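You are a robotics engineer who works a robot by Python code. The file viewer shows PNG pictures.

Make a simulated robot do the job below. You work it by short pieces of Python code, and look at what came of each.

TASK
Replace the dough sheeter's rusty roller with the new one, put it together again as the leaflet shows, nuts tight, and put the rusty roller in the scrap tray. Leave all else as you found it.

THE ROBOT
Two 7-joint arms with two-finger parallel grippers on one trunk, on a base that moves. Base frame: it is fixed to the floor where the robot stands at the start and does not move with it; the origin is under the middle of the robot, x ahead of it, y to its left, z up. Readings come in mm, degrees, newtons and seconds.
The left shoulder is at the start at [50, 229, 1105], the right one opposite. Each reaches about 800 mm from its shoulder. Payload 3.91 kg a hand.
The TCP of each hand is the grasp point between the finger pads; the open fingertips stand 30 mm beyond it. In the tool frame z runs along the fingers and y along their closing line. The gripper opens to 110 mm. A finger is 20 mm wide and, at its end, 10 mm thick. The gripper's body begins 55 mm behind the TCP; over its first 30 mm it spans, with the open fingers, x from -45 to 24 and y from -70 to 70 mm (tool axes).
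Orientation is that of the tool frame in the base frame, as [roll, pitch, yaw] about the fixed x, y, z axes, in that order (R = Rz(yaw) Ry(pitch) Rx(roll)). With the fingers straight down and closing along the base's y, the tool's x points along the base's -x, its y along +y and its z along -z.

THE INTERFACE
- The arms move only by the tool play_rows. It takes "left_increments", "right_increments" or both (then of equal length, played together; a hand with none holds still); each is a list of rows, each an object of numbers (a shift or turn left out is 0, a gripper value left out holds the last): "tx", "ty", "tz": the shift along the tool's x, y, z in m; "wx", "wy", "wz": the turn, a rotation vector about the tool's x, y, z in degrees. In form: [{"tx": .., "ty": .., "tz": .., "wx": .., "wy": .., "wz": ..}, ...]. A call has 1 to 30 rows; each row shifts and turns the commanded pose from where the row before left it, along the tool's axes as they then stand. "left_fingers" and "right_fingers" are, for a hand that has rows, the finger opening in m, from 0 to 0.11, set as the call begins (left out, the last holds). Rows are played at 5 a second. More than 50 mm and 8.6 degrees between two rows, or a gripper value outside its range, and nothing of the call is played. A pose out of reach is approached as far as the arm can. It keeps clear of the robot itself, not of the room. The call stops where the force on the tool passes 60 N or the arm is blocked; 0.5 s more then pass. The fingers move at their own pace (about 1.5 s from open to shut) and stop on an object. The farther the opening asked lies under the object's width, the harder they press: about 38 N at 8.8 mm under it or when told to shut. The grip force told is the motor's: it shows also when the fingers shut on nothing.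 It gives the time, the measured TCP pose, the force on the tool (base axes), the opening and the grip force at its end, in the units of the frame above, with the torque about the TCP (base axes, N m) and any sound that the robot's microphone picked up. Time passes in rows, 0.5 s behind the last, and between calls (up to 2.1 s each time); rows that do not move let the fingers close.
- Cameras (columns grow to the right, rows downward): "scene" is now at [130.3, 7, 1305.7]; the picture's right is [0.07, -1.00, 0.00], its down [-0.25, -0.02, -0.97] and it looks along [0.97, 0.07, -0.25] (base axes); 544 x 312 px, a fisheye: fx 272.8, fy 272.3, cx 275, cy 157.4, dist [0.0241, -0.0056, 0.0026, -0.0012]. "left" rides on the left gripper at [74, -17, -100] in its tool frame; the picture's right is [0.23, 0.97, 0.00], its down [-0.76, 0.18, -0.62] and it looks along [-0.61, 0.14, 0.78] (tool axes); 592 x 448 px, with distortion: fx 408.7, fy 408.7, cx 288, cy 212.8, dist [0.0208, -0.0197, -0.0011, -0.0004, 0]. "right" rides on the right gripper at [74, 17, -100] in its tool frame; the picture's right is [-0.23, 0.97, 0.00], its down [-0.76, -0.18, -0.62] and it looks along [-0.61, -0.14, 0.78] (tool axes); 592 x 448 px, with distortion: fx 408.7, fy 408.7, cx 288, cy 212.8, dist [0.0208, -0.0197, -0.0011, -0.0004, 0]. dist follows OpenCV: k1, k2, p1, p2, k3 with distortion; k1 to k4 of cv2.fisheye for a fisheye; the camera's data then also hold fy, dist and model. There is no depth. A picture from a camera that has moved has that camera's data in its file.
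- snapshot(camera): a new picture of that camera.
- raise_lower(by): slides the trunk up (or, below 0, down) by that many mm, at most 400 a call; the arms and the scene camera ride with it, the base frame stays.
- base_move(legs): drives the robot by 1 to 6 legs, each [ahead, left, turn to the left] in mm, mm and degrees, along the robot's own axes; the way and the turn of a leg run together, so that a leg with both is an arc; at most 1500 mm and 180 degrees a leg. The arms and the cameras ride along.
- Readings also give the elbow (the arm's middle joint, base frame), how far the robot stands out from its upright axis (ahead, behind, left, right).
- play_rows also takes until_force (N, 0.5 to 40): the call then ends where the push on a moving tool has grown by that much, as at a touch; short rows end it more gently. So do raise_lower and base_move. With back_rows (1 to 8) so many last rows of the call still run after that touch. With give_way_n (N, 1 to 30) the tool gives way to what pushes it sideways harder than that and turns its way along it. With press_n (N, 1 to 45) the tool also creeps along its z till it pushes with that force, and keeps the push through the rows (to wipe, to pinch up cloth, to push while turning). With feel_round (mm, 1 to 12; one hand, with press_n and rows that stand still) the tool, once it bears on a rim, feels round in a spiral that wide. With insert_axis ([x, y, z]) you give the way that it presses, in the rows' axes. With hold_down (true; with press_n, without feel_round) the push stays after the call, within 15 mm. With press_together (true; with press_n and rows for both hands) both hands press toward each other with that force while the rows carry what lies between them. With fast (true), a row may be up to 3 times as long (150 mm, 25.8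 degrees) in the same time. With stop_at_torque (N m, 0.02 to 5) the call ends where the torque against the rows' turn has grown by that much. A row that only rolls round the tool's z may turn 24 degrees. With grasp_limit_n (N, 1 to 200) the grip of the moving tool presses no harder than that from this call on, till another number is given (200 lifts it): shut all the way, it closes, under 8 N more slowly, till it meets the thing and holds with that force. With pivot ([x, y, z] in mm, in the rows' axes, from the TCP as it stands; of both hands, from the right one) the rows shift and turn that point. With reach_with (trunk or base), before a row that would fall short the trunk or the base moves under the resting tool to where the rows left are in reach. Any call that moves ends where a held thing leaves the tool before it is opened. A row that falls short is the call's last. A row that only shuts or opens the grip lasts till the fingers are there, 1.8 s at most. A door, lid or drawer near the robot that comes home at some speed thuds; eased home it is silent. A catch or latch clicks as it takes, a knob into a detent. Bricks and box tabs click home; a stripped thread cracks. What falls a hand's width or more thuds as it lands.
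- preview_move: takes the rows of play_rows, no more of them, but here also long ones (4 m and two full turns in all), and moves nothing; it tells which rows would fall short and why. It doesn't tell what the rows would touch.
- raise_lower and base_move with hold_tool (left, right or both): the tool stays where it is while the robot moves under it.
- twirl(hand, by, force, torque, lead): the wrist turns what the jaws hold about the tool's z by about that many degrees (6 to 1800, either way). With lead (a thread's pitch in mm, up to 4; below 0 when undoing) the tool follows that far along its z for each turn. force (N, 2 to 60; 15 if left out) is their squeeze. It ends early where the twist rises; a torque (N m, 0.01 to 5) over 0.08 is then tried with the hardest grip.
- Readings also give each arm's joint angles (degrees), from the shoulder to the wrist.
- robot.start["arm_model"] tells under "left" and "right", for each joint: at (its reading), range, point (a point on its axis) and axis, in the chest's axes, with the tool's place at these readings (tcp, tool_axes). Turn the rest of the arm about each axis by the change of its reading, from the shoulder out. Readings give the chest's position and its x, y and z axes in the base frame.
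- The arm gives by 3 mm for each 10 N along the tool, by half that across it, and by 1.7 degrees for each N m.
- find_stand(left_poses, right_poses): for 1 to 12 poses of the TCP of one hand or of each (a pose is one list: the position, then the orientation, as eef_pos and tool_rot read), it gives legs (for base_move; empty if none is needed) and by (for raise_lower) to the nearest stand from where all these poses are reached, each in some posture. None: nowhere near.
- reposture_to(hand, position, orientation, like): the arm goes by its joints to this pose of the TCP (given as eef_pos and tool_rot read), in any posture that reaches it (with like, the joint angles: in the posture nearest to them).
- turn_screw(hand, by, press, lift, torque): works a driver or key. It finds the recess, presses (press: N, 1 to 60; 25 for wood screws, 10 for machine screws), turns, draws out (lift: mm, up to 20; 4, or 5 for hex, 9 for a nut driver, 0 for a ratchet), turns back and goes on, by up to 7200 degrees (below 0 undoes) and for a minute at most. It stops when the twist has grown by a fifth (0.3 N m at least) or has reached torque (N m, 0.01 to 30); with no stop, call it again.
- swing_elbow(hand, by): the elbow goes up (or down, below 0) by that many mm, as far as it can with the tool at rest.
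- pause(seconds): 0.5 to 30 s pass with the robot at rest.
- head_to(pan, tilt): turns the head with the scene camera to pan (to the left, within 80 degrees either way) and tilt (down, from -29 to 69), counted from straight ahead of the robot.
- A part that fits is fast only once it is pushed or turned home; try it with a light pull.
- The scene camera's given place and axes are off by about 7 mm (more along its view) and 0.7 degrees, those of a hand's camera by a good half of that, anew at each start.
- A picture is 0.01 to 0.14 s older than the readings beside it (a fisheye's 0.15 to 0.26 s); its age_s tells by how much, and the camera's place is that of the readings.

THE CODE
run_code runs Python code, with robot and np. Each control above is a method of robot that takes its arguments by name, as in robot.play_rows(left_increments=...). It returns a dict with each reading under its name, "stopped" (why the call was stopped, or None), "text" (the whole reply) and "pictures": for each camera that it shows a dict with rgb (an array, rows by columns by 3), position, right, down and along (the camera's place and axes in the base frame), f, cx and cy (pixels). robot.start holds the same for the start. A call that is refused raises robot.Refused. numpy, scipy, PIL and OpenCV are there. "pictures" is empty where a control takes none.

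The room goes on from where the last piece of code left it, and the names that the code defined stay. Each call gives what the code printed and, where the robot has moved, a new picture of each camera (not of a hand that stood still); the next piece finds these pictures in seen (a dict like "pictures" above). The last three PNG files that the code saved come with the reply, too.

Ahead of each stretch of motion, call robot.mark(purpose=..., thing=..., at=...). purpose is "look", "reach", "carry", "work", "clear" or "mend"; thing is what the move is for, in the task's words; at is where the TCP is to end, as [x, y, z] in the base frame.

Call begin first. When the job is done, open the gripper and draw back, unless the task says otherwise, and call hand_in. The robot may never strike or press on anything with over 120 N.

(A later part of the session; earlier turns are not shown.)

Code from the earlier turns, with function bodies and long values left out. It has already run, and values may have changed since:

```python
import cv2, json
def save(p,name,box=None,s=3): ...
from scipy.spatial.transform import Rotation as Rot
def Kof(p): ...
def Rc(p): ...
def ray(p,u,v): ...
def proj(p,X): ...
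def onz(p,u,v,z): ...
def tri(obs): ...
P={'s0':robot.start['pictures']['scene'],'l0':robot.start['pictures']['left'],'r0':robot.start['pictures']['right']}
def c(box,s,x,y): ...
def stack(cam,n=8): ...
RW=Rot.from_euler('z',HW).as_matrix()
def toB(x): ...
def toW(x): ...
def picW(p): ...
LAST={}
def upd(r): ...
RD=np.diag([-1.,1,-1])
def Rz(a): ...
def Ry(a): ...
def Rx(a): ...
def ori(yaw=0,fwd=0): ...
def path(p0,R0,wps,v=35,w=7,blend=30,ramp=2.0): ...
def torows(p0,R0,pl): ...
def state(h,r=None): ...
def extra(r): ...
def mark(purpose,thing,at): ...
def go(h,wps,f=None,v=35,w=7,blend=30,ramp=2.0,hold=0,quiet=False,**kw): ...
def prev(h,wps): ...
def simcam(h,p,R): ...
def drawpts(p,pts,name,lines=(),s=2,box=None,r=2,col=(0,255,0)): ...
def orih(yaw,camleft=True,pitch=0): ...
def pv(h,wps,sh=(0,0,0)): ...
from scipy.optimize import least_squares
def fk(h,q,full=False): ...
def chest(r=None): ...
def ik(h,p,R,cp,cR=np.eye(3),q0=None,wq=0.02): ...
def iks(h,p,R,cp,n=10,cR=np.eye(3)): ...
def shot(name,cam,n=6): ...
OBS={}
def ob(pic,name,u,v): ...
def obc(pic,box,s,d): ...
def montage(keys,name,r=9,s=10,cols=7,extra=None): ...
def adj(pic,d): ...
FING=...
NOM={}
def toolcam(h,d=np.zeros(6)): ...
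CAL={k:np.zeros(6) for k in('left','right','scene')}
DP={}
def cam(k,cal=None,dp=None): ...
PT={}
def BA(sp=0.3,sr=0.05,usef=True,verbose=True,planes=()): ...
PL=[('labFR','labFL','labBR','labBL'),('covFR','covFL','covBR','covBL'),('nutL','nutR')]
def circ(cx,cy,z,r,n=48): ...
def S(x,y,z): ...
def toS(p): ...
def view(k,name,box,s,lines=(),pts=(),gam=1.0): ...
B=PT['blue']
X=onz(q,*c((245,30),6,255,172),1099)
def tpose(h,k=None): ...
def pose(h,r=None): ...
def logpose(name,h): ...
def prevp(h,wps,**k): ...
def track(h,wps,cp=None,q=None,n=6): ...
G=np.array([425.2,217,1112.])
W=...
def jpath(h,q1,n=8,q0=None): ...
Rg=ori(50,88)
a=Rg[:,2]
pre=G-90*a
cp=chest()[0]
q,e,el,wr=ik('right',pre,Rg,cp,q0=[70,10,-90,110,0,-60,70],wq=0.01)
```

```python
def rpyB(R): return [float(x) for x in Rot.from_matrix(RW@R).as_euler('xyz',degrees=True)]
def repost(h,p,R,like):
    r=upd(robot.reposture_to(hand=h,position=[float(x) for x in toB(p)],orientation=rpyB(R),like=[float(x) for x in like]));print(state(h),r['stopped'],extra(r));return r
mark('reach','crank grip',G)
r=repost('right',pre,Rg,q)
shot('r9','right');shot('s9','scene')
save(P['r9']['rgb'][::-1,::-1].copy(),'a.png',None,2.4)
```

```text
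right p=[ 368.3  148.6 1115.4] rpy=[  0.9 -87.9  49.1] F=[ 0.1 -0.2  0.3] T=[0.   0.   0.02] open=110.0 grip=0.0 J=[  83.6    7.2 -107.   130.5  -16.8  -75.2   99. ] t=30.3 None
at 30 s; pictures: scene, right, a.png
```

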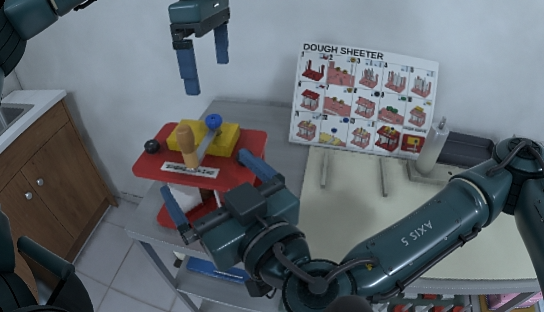

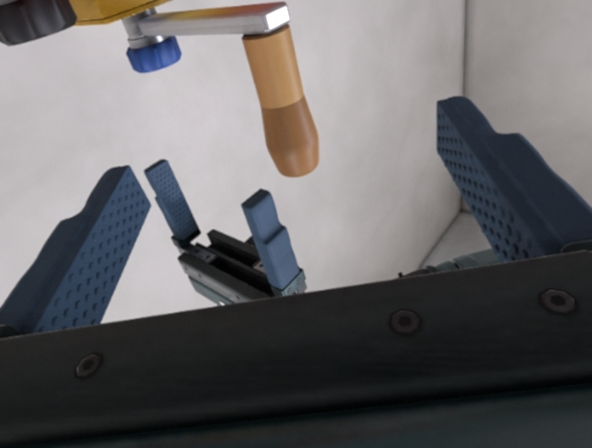

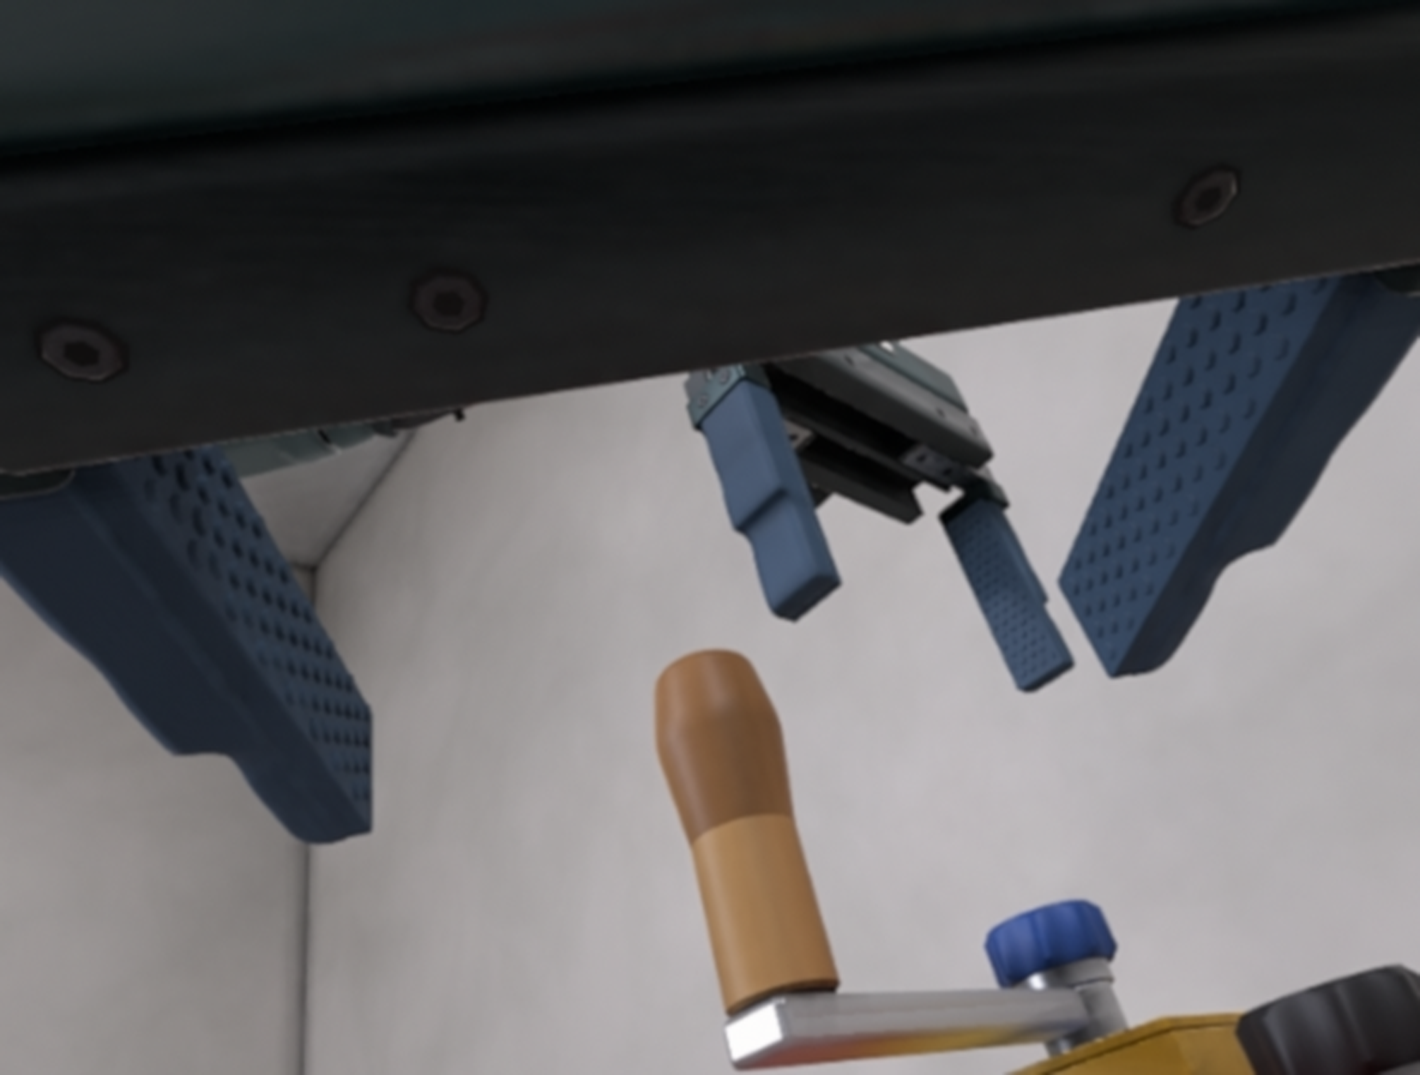

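```python
save(P['r6'],'a.png',(105,150,175,230),12);save(P['r6'],'b.png',(425,85,495,165),12)
B=PT['blue']
view('r9','c.png',(100,0,340,200),6,lines=[circ(B[0],B[1],1099,14),circ(B[0],B[1],1087,16),circ(B[0],B[1],1083,10),circ(425.2,217,1083,10),circ(425.2,217,1149,9)],pts=[PT['covFR']])
```

```text
at 30 s; pictures: a.png, b.png, c.png
```

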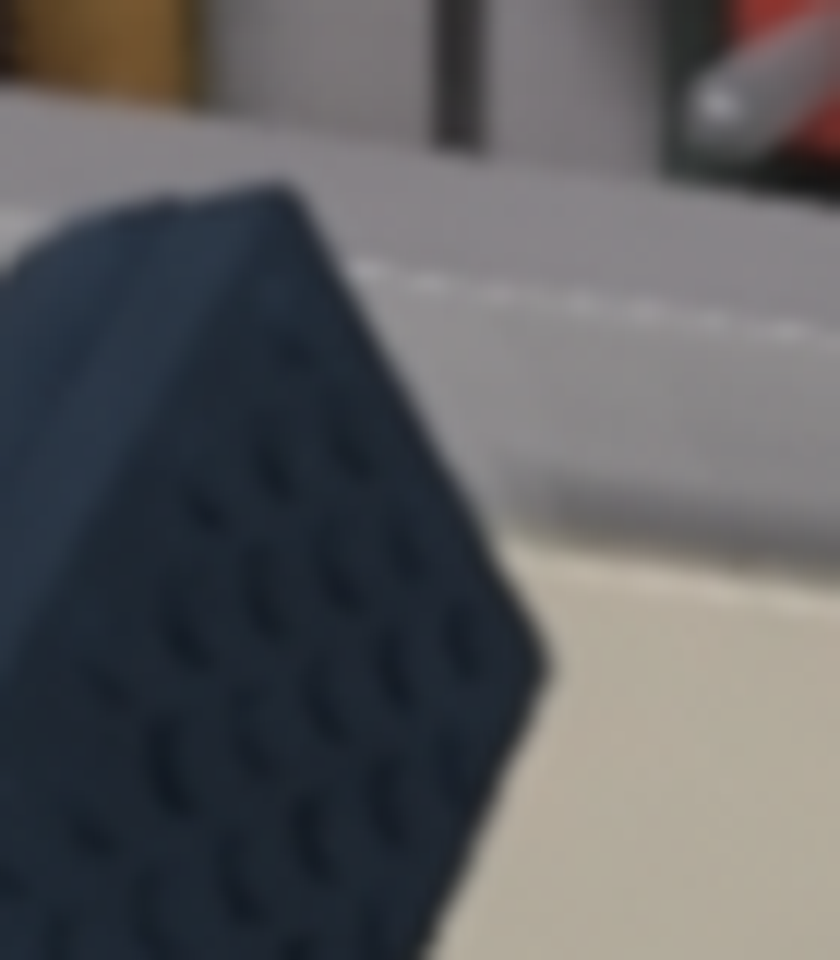

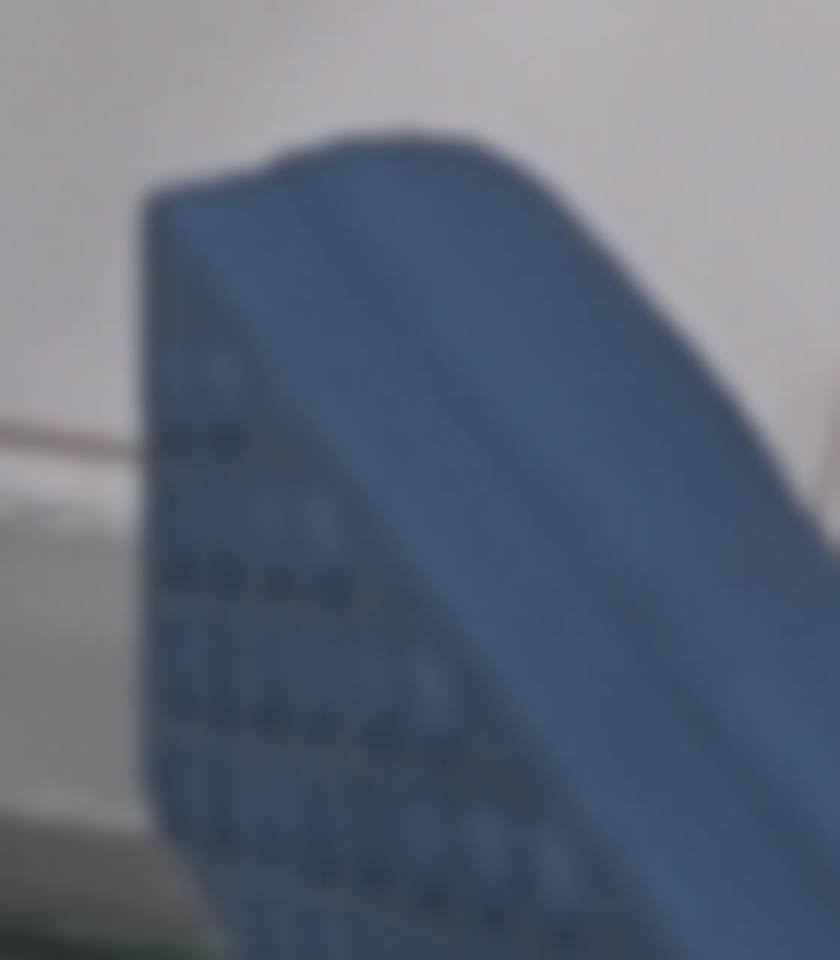

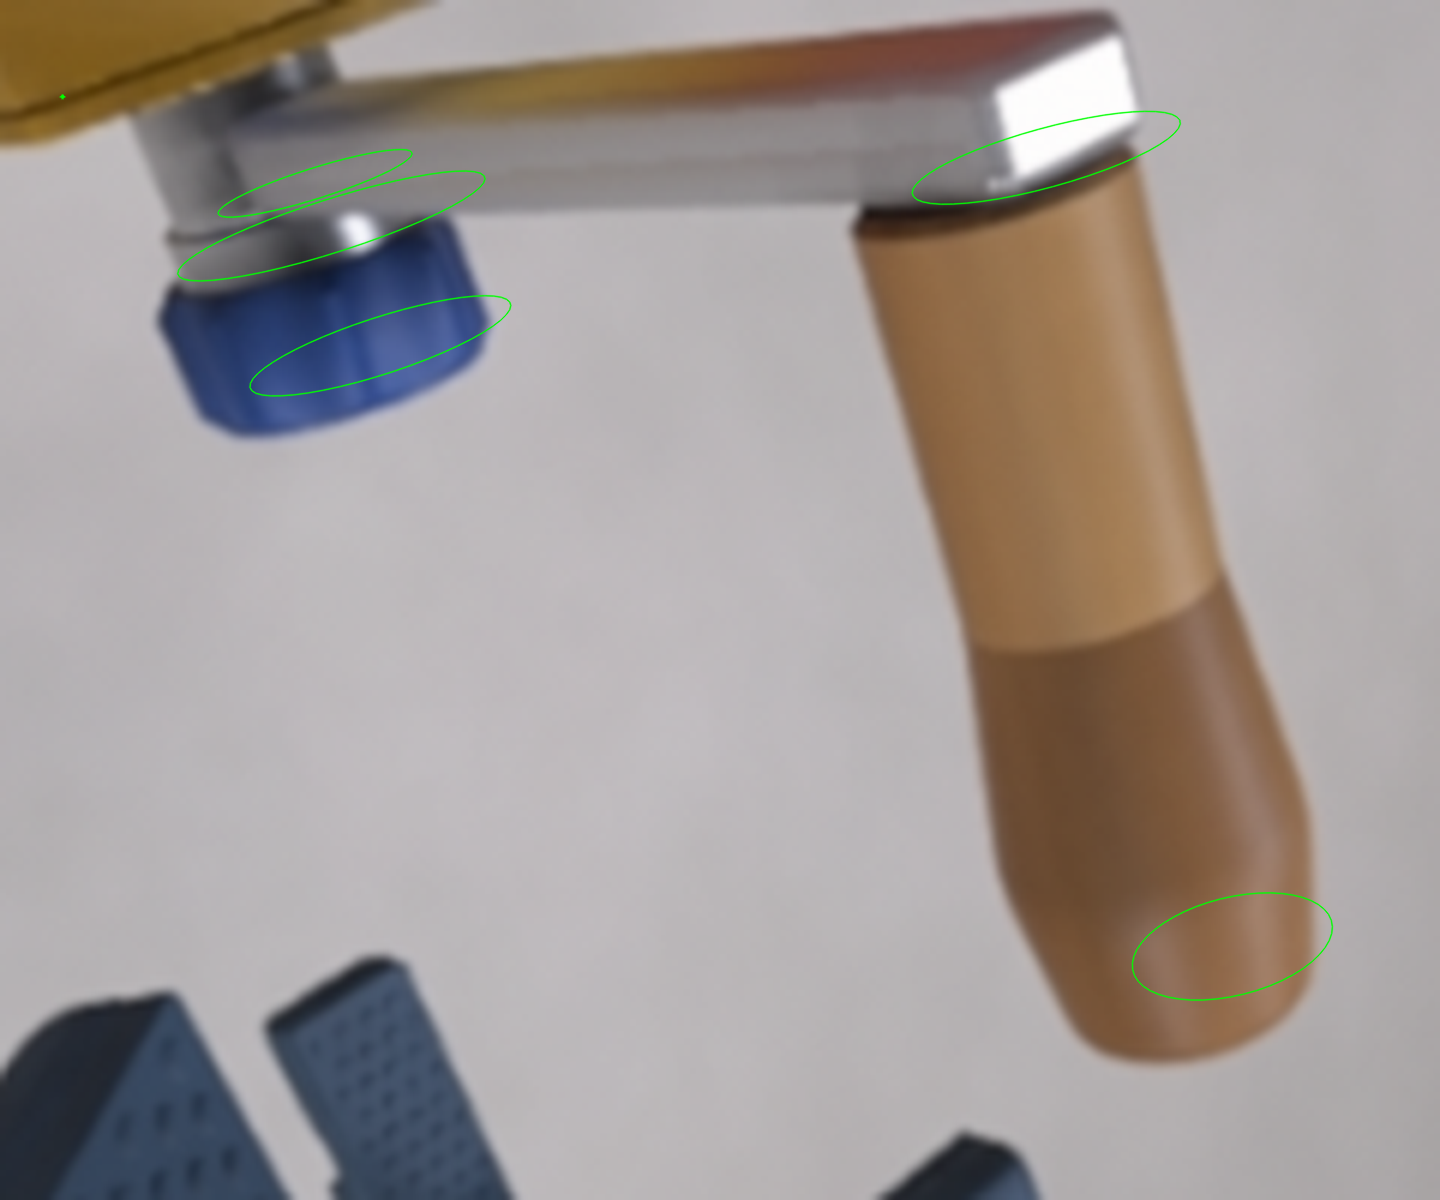

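```python
FING['right']=[((1,-1),c((105,150),12,292,178)),((-1,-1),c((105,150),12,555,668)),((1,1),c((425,85),12,143,192)),((-1,1),c((425,85),12,143,800))]
obc('r3',(60,0),3,dict(matBL=(1172,716),matFL=(1183,31),rail1F=(1079,517),rail2F=(762,575)))
obc('l7',(0,0),2,dict(rail1F=(311,232),rail2F=(38,173)))
obc('l3',(0,60),4,dict(rail1F=(659,260),rail2F=(186,165)))
del OBS[('l7','leafBL')],OBS[('l3','leafBL')]
montage([k for k in OBS if k[1].startswith(('rail','mat'))],'a.png',cols=5)
BA(planes=PL+[('rail1F','rail2F')])
B=PT['blue'];pl,Rl=pose('left')
view('r9','c.png',(100,0,340,260),5,lines=[circ(B[0],B[1],1099,14),circ(B[0],B[1],1087,16),circ(B[0],B[1],1083,10),circ(425.2,217,1083,10),circ(425.2,217,1149,9)],pts=[PT['covFR']]+[pl+Rl@np.array([a*9.7,b*55.5,30]) for a in(1,-1) for b in(1,-1)])
```

```text
cost 24.954887611133202 finger [ 9.75 55.58 30.08]
left [-1.19  0.11 -3.47  0.05 -0.07  0.  ] [0.39 0.56 1.11 0.14 0.12 0.08]
right [ 2.95 -0.78 -0.82  0.27  0.04 -0.33] [0.69 0.55 1.12 0.14 0.23 0.09]
scene [-0.  0. -0.  0. -0. -0.] [5.  5.  7.  0.5 0.5 0.5]
l3 rms 0.23 max 0.57 [-0.04 -0.07  0.1   0.01 -0.02  0.03]
l7 rms 0.54 max 2.59 [ 0.27  0.07 -0.13 -0.01  0.05 -0.05]
l8 rms 0.14 max 0.29 [-0.02 -0.17 -0.13  0.02 -0.01  0.01]
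r3 rms 0.13 max 0.22 [-0.   -0.02  0.02  0.01 -0.   -0.01]
fleft rms 0.20 max 0.35 
fright rms 0.17 max 0.29 
blue [ 530.4  221.3 1099.2] [0.4 0.5 1.3]
covBL [ 563.2  312.1 1065.7] [0.6 0.8 1.4]
covBR [ 568.   186.8 1065.7] [0.7 0.6 1.4]
covFL [ 492.1  308.9 1065.8] [0.5 0.7 1.4]
covFR [ 497.1  183.5 1065.6] [0.4 0.4 1.4]
labBL [ 459.   300.5 1041. ] [0.5 0.6 1.4]
labBR [ 463.4  190.4 1041. ] [0.4 0.4 1.4]
labFL [ 436.8  299.7 1040.9] [0.5 0.6 1.4]
labFR [ 441.2  189.5 1041. ] [0.4 0.4 1.4]
matBL [781.2  54.7 856.9] [6.2 1.1 7.2]
nutL [ 481.4  341.3 1059.7] [0.5 0.8 1.5]
nutR [ 488.6  151.4 1059.7] [0.6 0.5 1.6]
rail1F [622.4   3.8 867.8] [3.3 1.2 5.4]
rail2F [ 621.8 -157.6  867.8] [3.3 2.4 5.4]
at 30 s; pictures: a.png, c.png
```

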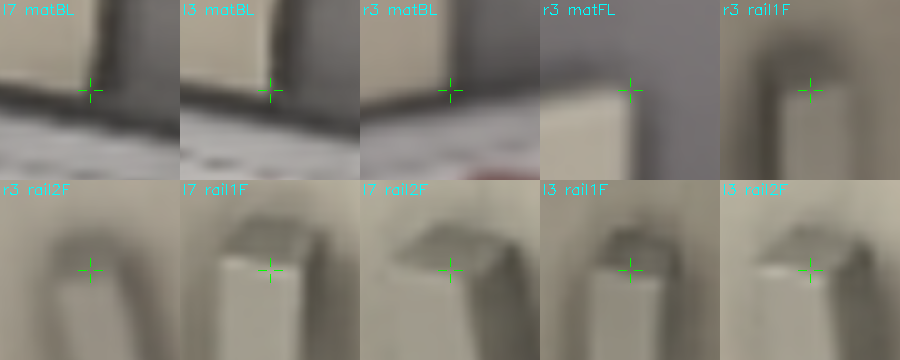

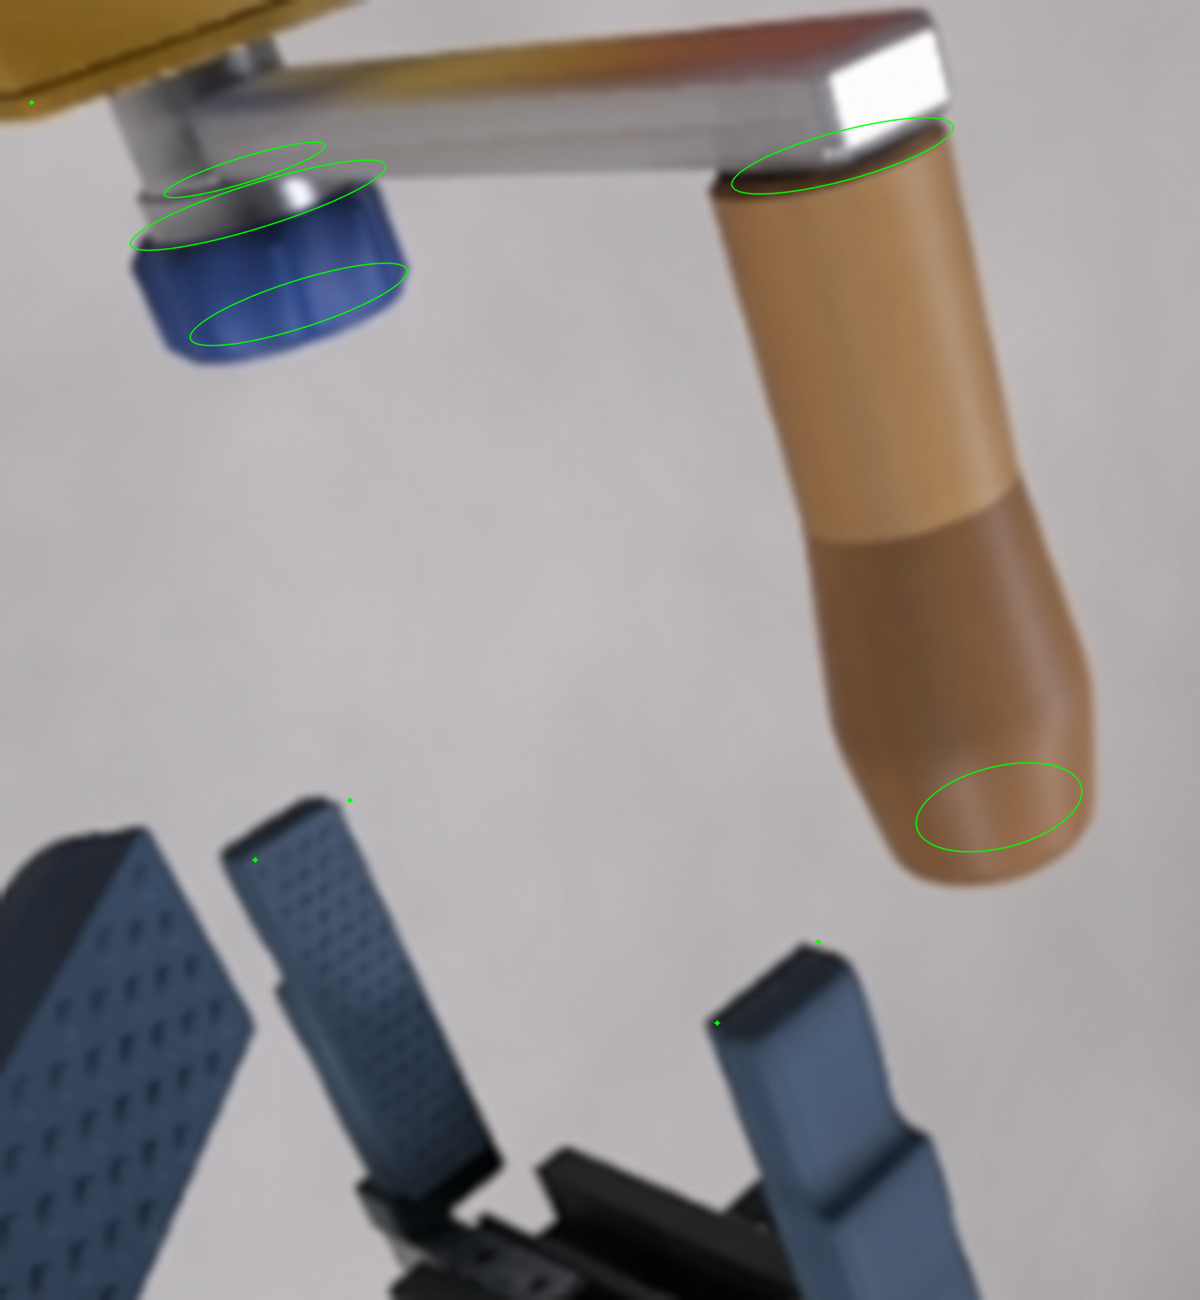

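```python
view('r9','a.png',(135,150,285,220),9)
view('r9','b.png',(115,0,195,80),14,gam=0.7)
```

```text
at 30 s; pictures: a.png, b.png
```

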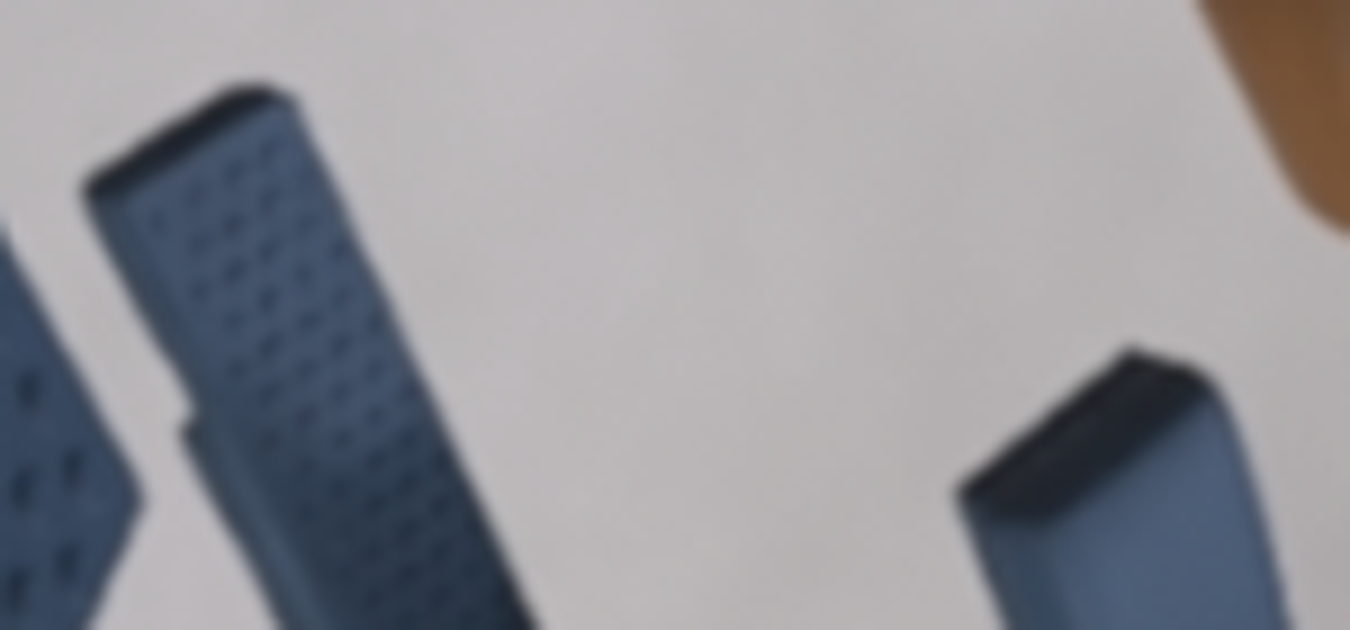

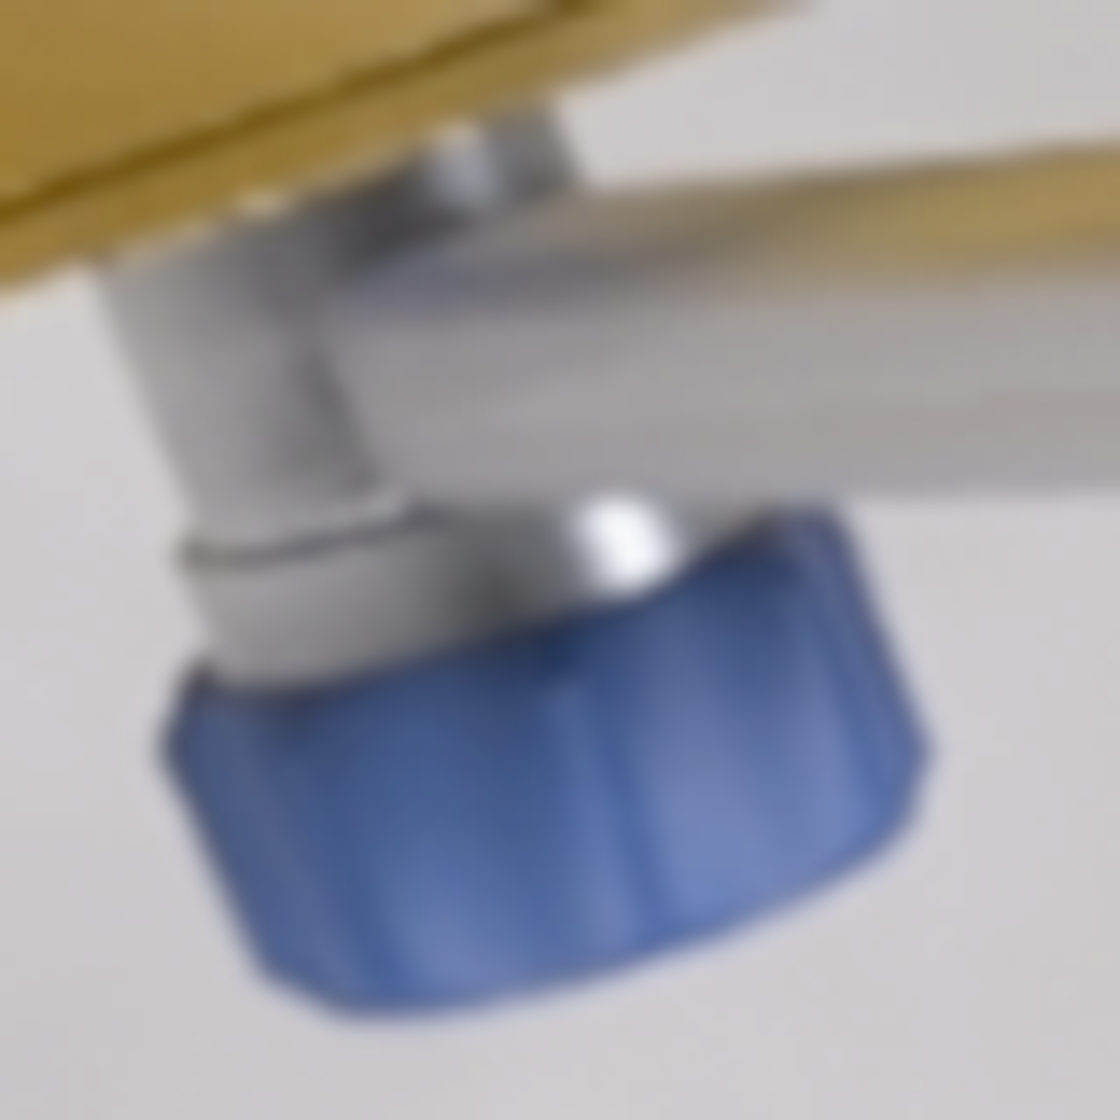

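```python
XF=[('r9',pl,Rl,[((1,-1),c((135,150),9,122,200)),((-1,-1),c((135,150),9,297,100)),((1,1),c((135,150),9,955,492)),((-1,1),c((135,150),9,1130,343))])]
ob('r9','blue',*c((115,0),14,613,890))
adj('r3',dict(rail1F=(.4,.2),rail2F=(0,1)));adj('l7',dict(rail1F=(-.9,-.8),rail2F=(-1.6,-.2)));adj('l3',dict(rail1F=(-.2,.2),rail2F=(-1.7,-.2)))
def BA(sp=0.25,sr=0.04,verbose=True,planes=(),show=None):
    names=sorted({n for _,n in OBS if sum(1 for k in OBS if k[1]==n)>=2});pics=sorted({k for k,n in OBS if n in names});cams=['left','right','scene']
    X0=[tri([(cam(k),*OBS[(k,m)]) for k,m in OBS if m==n])[0] for n in names]
    x0=np.r_[np.concatenate([CAL[h] for h in cams]),np.zeros(6*len(pics)),np.ravel(X0),[10,55,30]]
    by={k:[(names.index(n),OBS[(kk,n)]) for kk,n in OBS if kk==k and n in names] for k in pics}
    def f(x,info=False):
        cal={h:x[6*i:6*i+6] for i,h in enumerate(cams)};dp=x[18:18+6*len(pics)].reshape(-1,6);X=x[18+6*len(pics):-3].reshape(-1,3);fg=x[-3:]
        res=[];inf={}
        for i,k in enumerate(pics):
            e=proj(cam(k,cal[P[k]['cam']],dp[i]),X[[a for a,_ in by[k]]])-np.array([b for _,b in by[k]]);res.append(e.ravel()/0.4);inf[k]=e
        for h in cams: res.append(cal[h]/(np.array([5,5,7,.5,.5,.5])*(1 if h=='scene' else .55)))
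        res.append((dp/np.array([sp]*3+[sr]*3)).ravel())
        res.append((fg-[10,55,30])/[0.7,0.5,0.7])
        for h in FING:
            e=proj(toolcam(h,cal[h]),[[fg[0]*s[0],fg[1]*s[1],fg[2]] for s,_ in FING[h]])-np.array([b for _,b in FING[h]]);res.append(e.ravel()/0.5);inf['f'+h]=e
        for k,p_,R_,L in XF:
            e=proj(cam(k,cal[P[k]['cam']],dp[pics.index(k)]),[p_+R_@[fg[0]*s[0],fg[1]*s[1],fg[2]] for s,_ in L])-np.array([b for _,b in L]);res.append(e.ravel()/0.6);inf['x'+k]=e
        for pl_ in planes:
            z=X[[names.index(n) for n in pl_ if n in names],2];res.append((z-z.mean())/0.2)
        return (cal,dp,X,fg,inf) if info else np.concatenate(res)
    s=least_squares(f,x0,loss='soft_l1',f_scale=2.0,x_scale='jac');cal,dp,X,fg,inf=f(s.x,True)
    cov=np.linalg.pinv(s.jac.T@s.jac);sd=np.sqrt(np.diag(cov))
    for h in cams: CAL[h]=cal[h].copy()
    for i,k in enumerate(pics): DP[k]=dp[i].copy()
    for i,n in enumerate(names): PT[n]=X[i].copy()
    if verbose:
        with np.printoptions(precision=2):
            print('cost',s.cost,'finger',fg)
            for i,h in enumerate(cams): print(h,cal[h],sd[6*i:6*i+6])
            for k in inf: print(k,'rms %.2f max %.2f'%(np.sqrt((inf[k]**2).mean()),abs(inf[k]).max()),DP.get(k,''))
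        for i,n in enumerate(names):
            if show is None or n in show: print(n,X[i],sd[18+6*len(pics)+3*i:][:3])
PL=PL+[('rail1F','rail2F')]
BA(planes=PL)
B=PT['blue']
gp=tri([(cam('l7'),*c((330,20),6,735,450)),(cam('l8'),*c((0,0),2,1013,325)),(cam('r9'),*c((100,0),6,1190,1005))]);print(gp)
view('r9','c.png',(100,0,340,260),5,lines=[circ(B[0],B[1],B[2],14),circ(B[0],B[1],B[2]-13,14),circ(B[0],B[1],B[2]-17,12),circ(*gp[0][:2],1085,11),circ(*gp[0][:2],1118,11),circ(*gp[0],10)],pts=[PT['covFR']]+[pl+Rl@np.array([a*9.7,b*55.5,30]) for a in(1,-1) for b in(1,-1)])
```

```text
cost 31.27424474350397 finger [ 9.72 55.39 30.03]
left [-1.36 -0.1  -3.05 -0.02 -0.01  0.02] [0.33 0.49 0.86 0.11 0.1  0.08]
right [ 1.87 -0.67 -0.46  0.31  0.4  -0.23] [0.5  0.43 0.88 0.1  0.16 0.08]
scene [ 0. -0. -0.  0. -0.  0.] [5.  5.  7.  0.5 0.5 0.5]
l3 rms 0.21 max 0.47 [-0.1  -0.04  0.18  0.01 -0.02  0.03]
l7 rms 0.57 max 2.69 [ 0.34  0.14 -0.18 -0.02  0.05 -0.04]
l8 rms 0.17 max 0.32 [ 0.12 -0.08 -0.14  0.01  0.01  0.01]
r3 rms 0.11 max 0.17 [-0.01  0.01  0.02 -0.   -0.   -0.  ]
r9 rms 0.12 max 0.15 [ 0.3  -0.05 -0.04  0.01  0.03  0.01]
fleft rms 0.22 max 0.39 
fright rms 0.20 max 0.32 
xr9 rms 0.58 max 1.24 
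blue [ 530.1  221.1 1100.6] [0.3 0.3 0.5]
covBL [ 562.7  311.7 1066.9] [0.5 0.6 0.9]
covBR [ 567.6  186.9 1066.9] [0.7 0.5 0.9]
covFL [ 491.9  308.4 1067. ] [0.4 0.5 0.9]
covFR [ 497.   183.6 1066.8] [0.4 0.3 0.9]
labBL [ 459.   300.1 1042.2] [0.4 0.5 0.9]
labBR [ 463.4  190.5 1042.3] [0.4 0.3 0.9]
labFL [ 436.8  299.3 1042.2] [0.4 0.5 0.9]
labFR [ 441.2  189.6 1042.2] [0.4 0.3 0.9]
matBL [776.1  56.3 863.7] [4.9 0.9 5.7]
nutL [ 481.3  340.7 1061. ] [0.4 0.7 1. ]
nutR [ 488.4  151.6 1061. ] [0.5 0.4 1.1]
rail1F [618.2   5.6 875.9] [2.6 0.8 4.3]
rail2F [ 618.3 -154.4  875.8] [2.7 1.7 4.3]
(array([ 425.5,  216.2, 1151.6]), [1.161756851954705, 1.5126692873565555, 0.7184432151936995])
at 30 s; pictures: c.png
```

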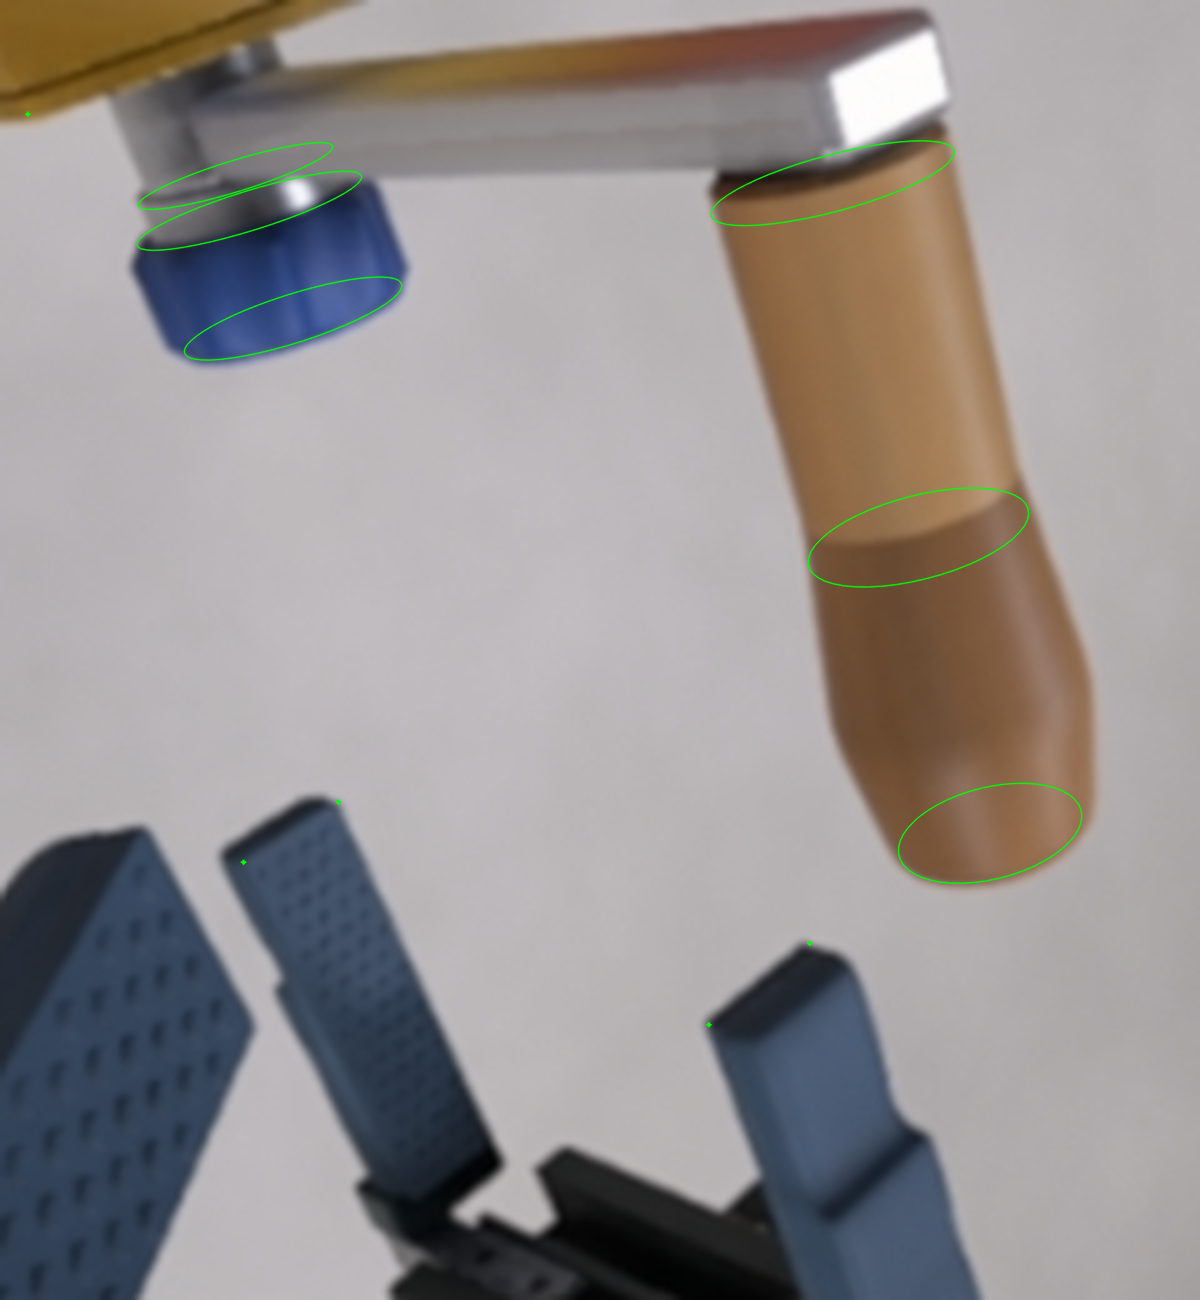

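```python
SA=2.15;SO=np.r_[(PT['nutL']+PT['nutR'])[:2]/2,0]
def go2(L,Rr,fl=None,fr=None,v=35,w=7,hold=0,vr=None,**kw):
    a={}
    for h,wps,vv in(('left',L,v),('right',Rr,vr or v)):
        p0,R0=pose(h);a[h]=torows(p0,R0,path(p0,R0,wps,vv,w)) if wps else []
    n=max(len(a['left']),len(a['right']))+hold
    for h in a: a[h]=a[h]+[dict(tz=0.0)]*(n-len(a[h]))
    for i in range(0,n,30):
        k={h+'_increments':a[h][i:i+30] for h in a}
        if fl is not None: k['left_fingers']=fl/1000
        if fr is not None: k['right_fingers']=fr/1000
        r=upd(robot.play_rows(**k,**kw))
        if r['stopped']: break
    print(state('left'));print(state('right'),'| stop:',r['stopped'],'|',extra(r));return r
def grip(h,f,**kw):
    r=upd(robot.play_rows(**{h+'_increments':[dict(tz=0.0)],h+'_fingers':f/1000},**kw));print(state(h),'| stop:',r['stopped'],'|',extra(r));return r
G=np.array([425.5,216.2,1102]);Rg=ori(50,90);Gt=G-15*Rg[:,2]
Bt=np.array([B[0],B[1],1117.])
mark('reach','blue nut and crank grip',Bt)
r=go2([(Bt+[0,0,40],ori(91.5)),Bt],[(Gt-25*Rg[:,2],Rg),Gt],fl=46,fr=46,v=22,vr=16)
shot('l10','left');shot('r10','right')
```

```text
left p=[ 531.2  223.5 1116.9] rpy=[-0.   0.  91.3] F=[-0.4 -0.   0.9] T=[-0.02  0.01 -0.01] open=45.6 grip=0.0 J=[ 116.3   43.3 -109.9   93.9  -71.4   87.6  -41.6] t=32.2
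right p=[ 415.   204.9 1102.3] rpy=[-19.  -89.8  69. ] F=[-0.6 -0.7  1.1] T=[ 0.   -0.01 -0.02] open=45.6 grip=0.0 J=[  82.4    0.8 -105.8  113.9  -18.4  -65.8  102.2] t=32.2 | stop: None | left joints allow a turn about the tool's z of: [130.0, -220.0] | right joints allow a turn about the tool's z of: [140.0, -110.0]
at 32 s; pictures: scene, right, left
```

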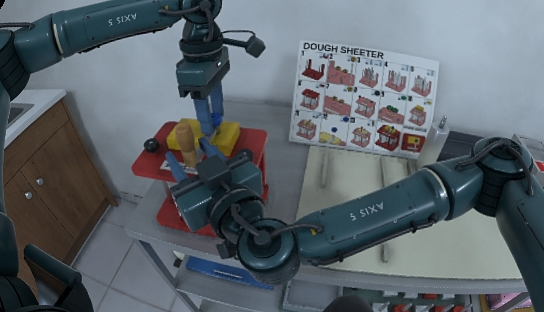

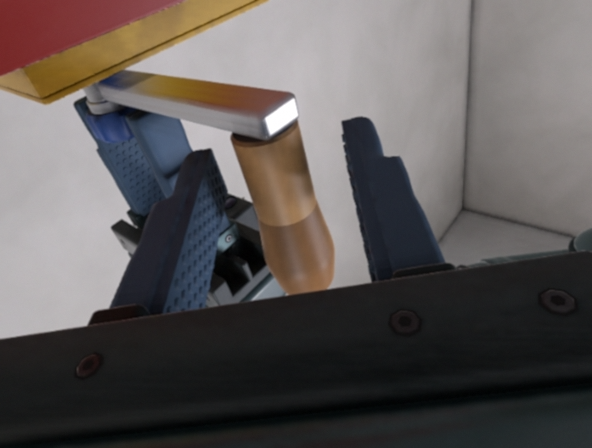

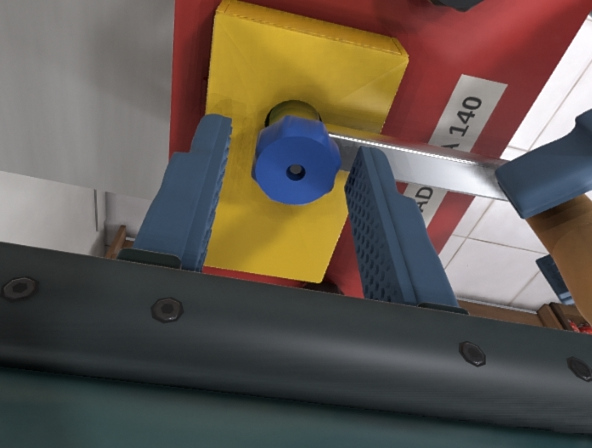

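```python
def refine_blob(k,u,v,r=6,dark=True):
    im=P[k]['rgb'].astype(float).sum(2);x0,y0=int(round(u)),int(round(v));w=im[y0-r:y0+r+1,x0-r:x0+r+1];return w
view('l10','a.png',(235,95,375,215),9,lines=[circ(*B,3.3),circ(*B,14)],pts=[B],gam=0.8)
print(pose('left')[0],P['l10']['pose'][0],LAST['left_eef_pos'],toW(LAST['left_eef_pos']),chest())
```

```text
[ 531.2  223.5 1116.9] [ 531.2  223.5 1116.9] [727.1, -45.6, 1116.0] [ 531.6  220.  1116. ] (array([  45. ,    1.7, 1212.2]), array([[ 1.,  0., -0.],
       [-0.,  1., -0.],
       [ 0.,  0.,  1.]]))
at 32 s; pictures: a.png
```

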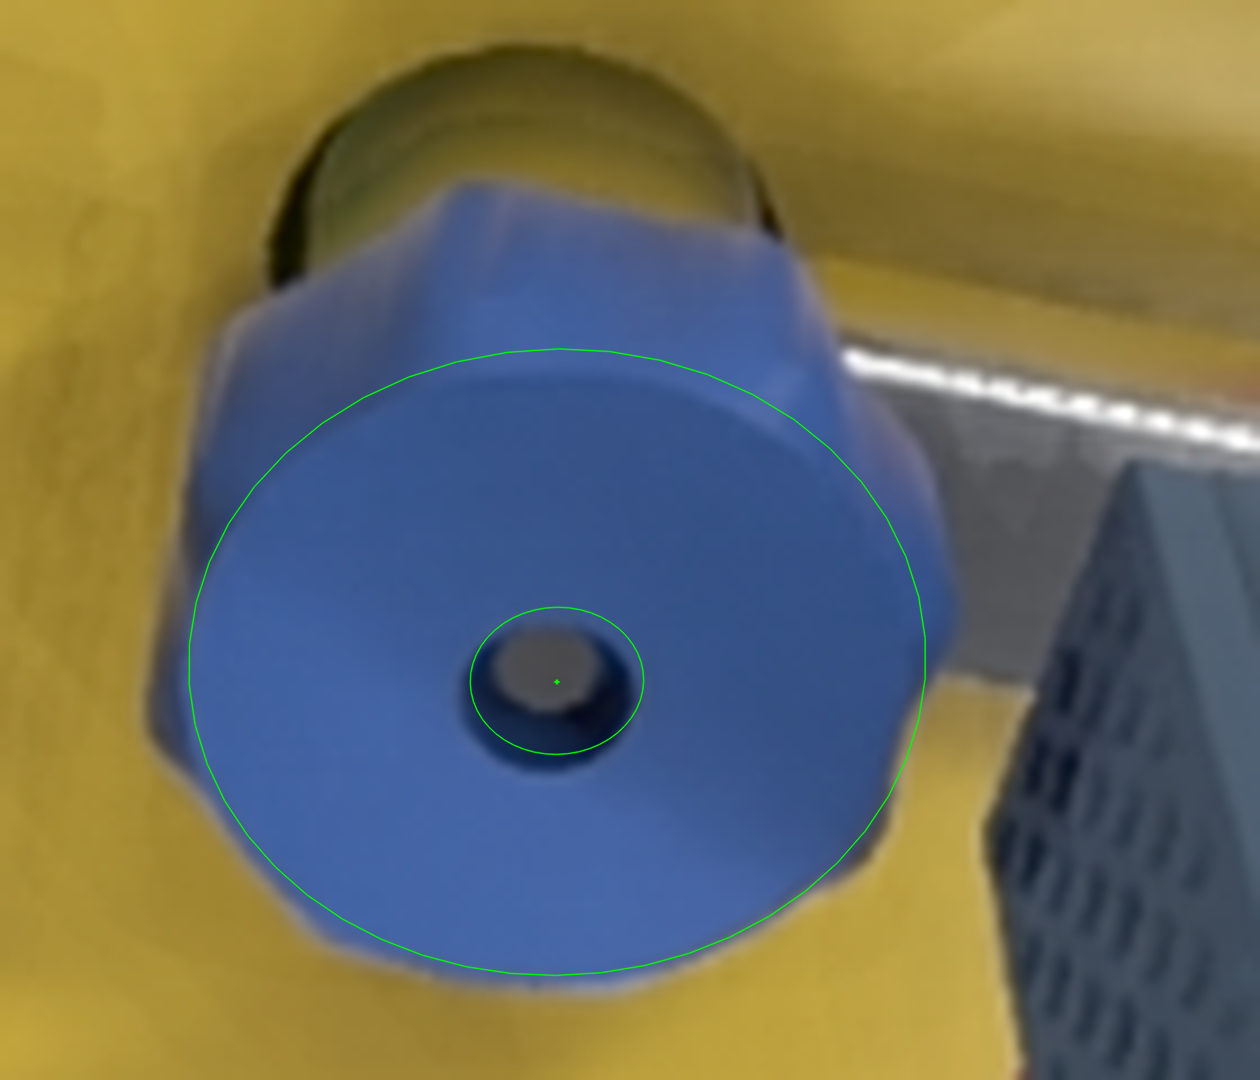

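```python
ob('l10','blue',*c((235,95),9,548,697))
Bt=np.array([530.4,221.6,1117.])
mark('reach','crank grip',Gt)
r=go2([(Bt,ori(91.5))],[(Gt,Rg)],fl=46,fr=12,hold=5)
```

```text
left p=[ 529.9  220.9 1114.9] rpy=[-0.1  0.1 91.9] F=[ 0.2 -0.5  0.4] T=[-0.01 -0.   -0.03] open=45.6 grip=0.1 J=[ 116.3   43.3 -109.8   94.3  -71.3   87.5  -40.7] t=33.4
right p=[ 415.8  204.6 1102. ] rpy=[-178.7  -89.6 -131.3] F=[0.1 0.3 0. ] T=[-0.01 -0.    0.02] open=20.9 grip=34.4 J=[  82.     1.  -106.   113.7  -19.7  -65.7  102.7] t=33.4 | stop: None | left joints allow a turn about the tool's z of: [130.0, -220.0] | right joints allow a turn about the tool's z of: [140.0, -110.0]
at 33 s; pictures: scene, right
```

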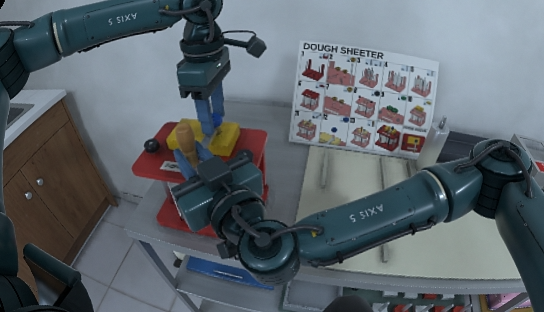

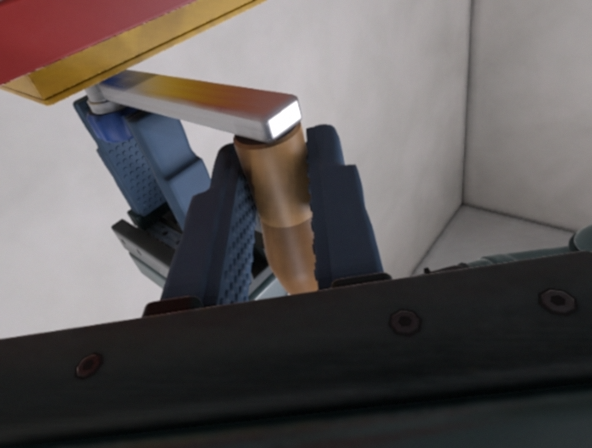

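```python
shot('l11','left')
def match(k0,k1,u,v,r=12,R=14,guess=None):
    a=cv2.cvtColor(P[k0]['rgb'],cv2.COLOR_RGB2GRAY).astype(np.float32);b=cv2.cvtColor(P[k1]['rgb'],cv2.COLOR_RGB2GRAY).astype(np.float32)
    g=np.array(guess if guess is not None else (u,v),np.float32).reshape(1,1,2)
    n,st,_=cv2.calcOpticalFlowPyrLK(a.astype(np.uint8),b.astype(np.uint8),np.array([[[u,v]]],np.float32),g,winSize=(2*r+1,2*r+1),maxLevel=2,flags=cv2.OPTFLOW_USE_INITIAL_FLOW)
    return n[0,0].astype(float)
pts={'blue':OBS[('l10','blue')],'covFR':tuple(proj(cam('l10'),PT['covFR'])[0]),'covBR':tuple(proj(cam('l10'),PT['covBR'])[0]),'labFR':tuple(proj(cam('l10'),PT['labFR'])[0]),'labBR':tuple(proj(cam('l10'),PT['labBR'])[0]),'covFL':tuple(proj(cam('l10'),PT['covFL'])[0])}
with np.printoptions(precision=2):
    for n,u in pts.items():
        print(n,'seen shift',match('l10','l11',*u)-u,'predicted',proj(cam('l11'),PT[n])[0]-proj(cam('l10'),PT[n])[0])
print(toW(LAST['left_eef_pos']),chest()[0])
```

```text
blue seen shift [-6.03  3.39] predicted [-5.59  8.69]
covFR seen shift [-4.82  4.84] predicted [-4.61  9.36]
covBR seen shift [-4.15  3.54] predicted [-4.49  7.78]
labFR seen shift [-5.33  5.07] predicted [-4.7   8.98]
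labBR seen shift [-4.96  4.93] predicted [-4.43  8.66]
covFL seen shift [-4.87  2.33] predicted [-5.15  5.96]
[ 529.7  220.5 1115.5] [  45.2    1.8 1212.1]
at 33 s; pictures: none, as the robot has not moved
```

```python
def rays(p,uv):
    pt=np.array(uv,float).reshape(-1,1,2)
    n=(cv2.fisheye.undistortPoints(pt,Kof(p),np.array(p['dist'],float)) if p['model']=='fisheye' else cv2.undistortPoints(pt,Kof(p),np.array(p['dist'],float)))[:,0]
    return np.c_[n,np.ones(len(n))]@Rc(p)
def ortho(k,cx,cy,z,half,res=0.25,q=None,yaw=0):
    q=q or cam(k);hx,hy=(half,half) if np.isscalar(half) else half
    a=np.arange(hx,-hx-1e-6,-res);b=np.arange(hy,-hy-1e-6,-res);A,Bm=np.meshgrid(a,b,indexing='ij')
    X=np.c_[A.ravel(),Bm.ravel(),np.zeros(A.size)]@Rz(yaw).T+[cx,cy,z]
    uv=proj(q,X).reshape(A.shape+(2,)).astype(np.float32)
    return cv2.remap(P[k]['rgb'],uv[...,0],uv[...,1],cv2.INTER_CUBIC)
def feat(im): return im.astype(np.float32)
def automatch(k,n,ref,half=4,search=5,res=0.2):
    X=onz(cam(ref),*OBS[(ref,n)],PT[n][2]);u=proj(cam(k),PT[n])[0]
    if not(6<u[0]<586 and 6<u[1]<440): return None
    t=feat(ortho(ref,*X,half,res));im=feat(ortho(k,*PT[n],half+search,res))
    m=cv2.matchTemplate(im,t,cv2.TM_CCOEFF_NORMED);_,mx,_,(j,i)=cv2.minMaxLoc(m)
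    if not(0<i<m.shape[0]-1 and 0<j<m.shape[1]-1): return None
    di=0.5*(m[i-1,j]-m[i+1,j])/(m[i-1,j]-2*m[i,j]+m[i+1,j]);dj=0.5*(m[i,j-1]-m[i,j+1])/(m[i,j-1]-2*m[i,j]+m[i,j+1])
    Y=PT[n]+[search-(i+di)*res,search-(j+dj)*res,0];return proj(cam(k),Y)[0],mx
REF={n:'l8' for n in('labFR','labFL','labBR','labBL','nutL','blue','covBL','covFL')};REF.update(nutR='l7',covBR='l7')
def auto(k,names=None,thr=0.9):
    out={}
    for n in names or REF:
        if k==REF[n]: continue
        r=automatch(k,n,REF[n])
        if r and r[1]>thr: ob(k,n,*r[0]);out[n]=round(float(r[1]),2)
    return out
for k in('l10','l11'): print(k,auto(k,['labFR','labBR','blue','covBR','covBL','covFL'],0.8))
montage([k for k in OBS if k[0] in('l10','l11')],'a.png',cols=5)
```

```text
l10 {'labFR': 1.0, 'labBR': 0.99, 'blue': 0.95, 'covFL': 0.96}
l11 {'labFR': 0.99, 'labBR': 0.99, 'blue': 0.94, 'covFL': 0.95}
at 33 s; pictures: a.png
```

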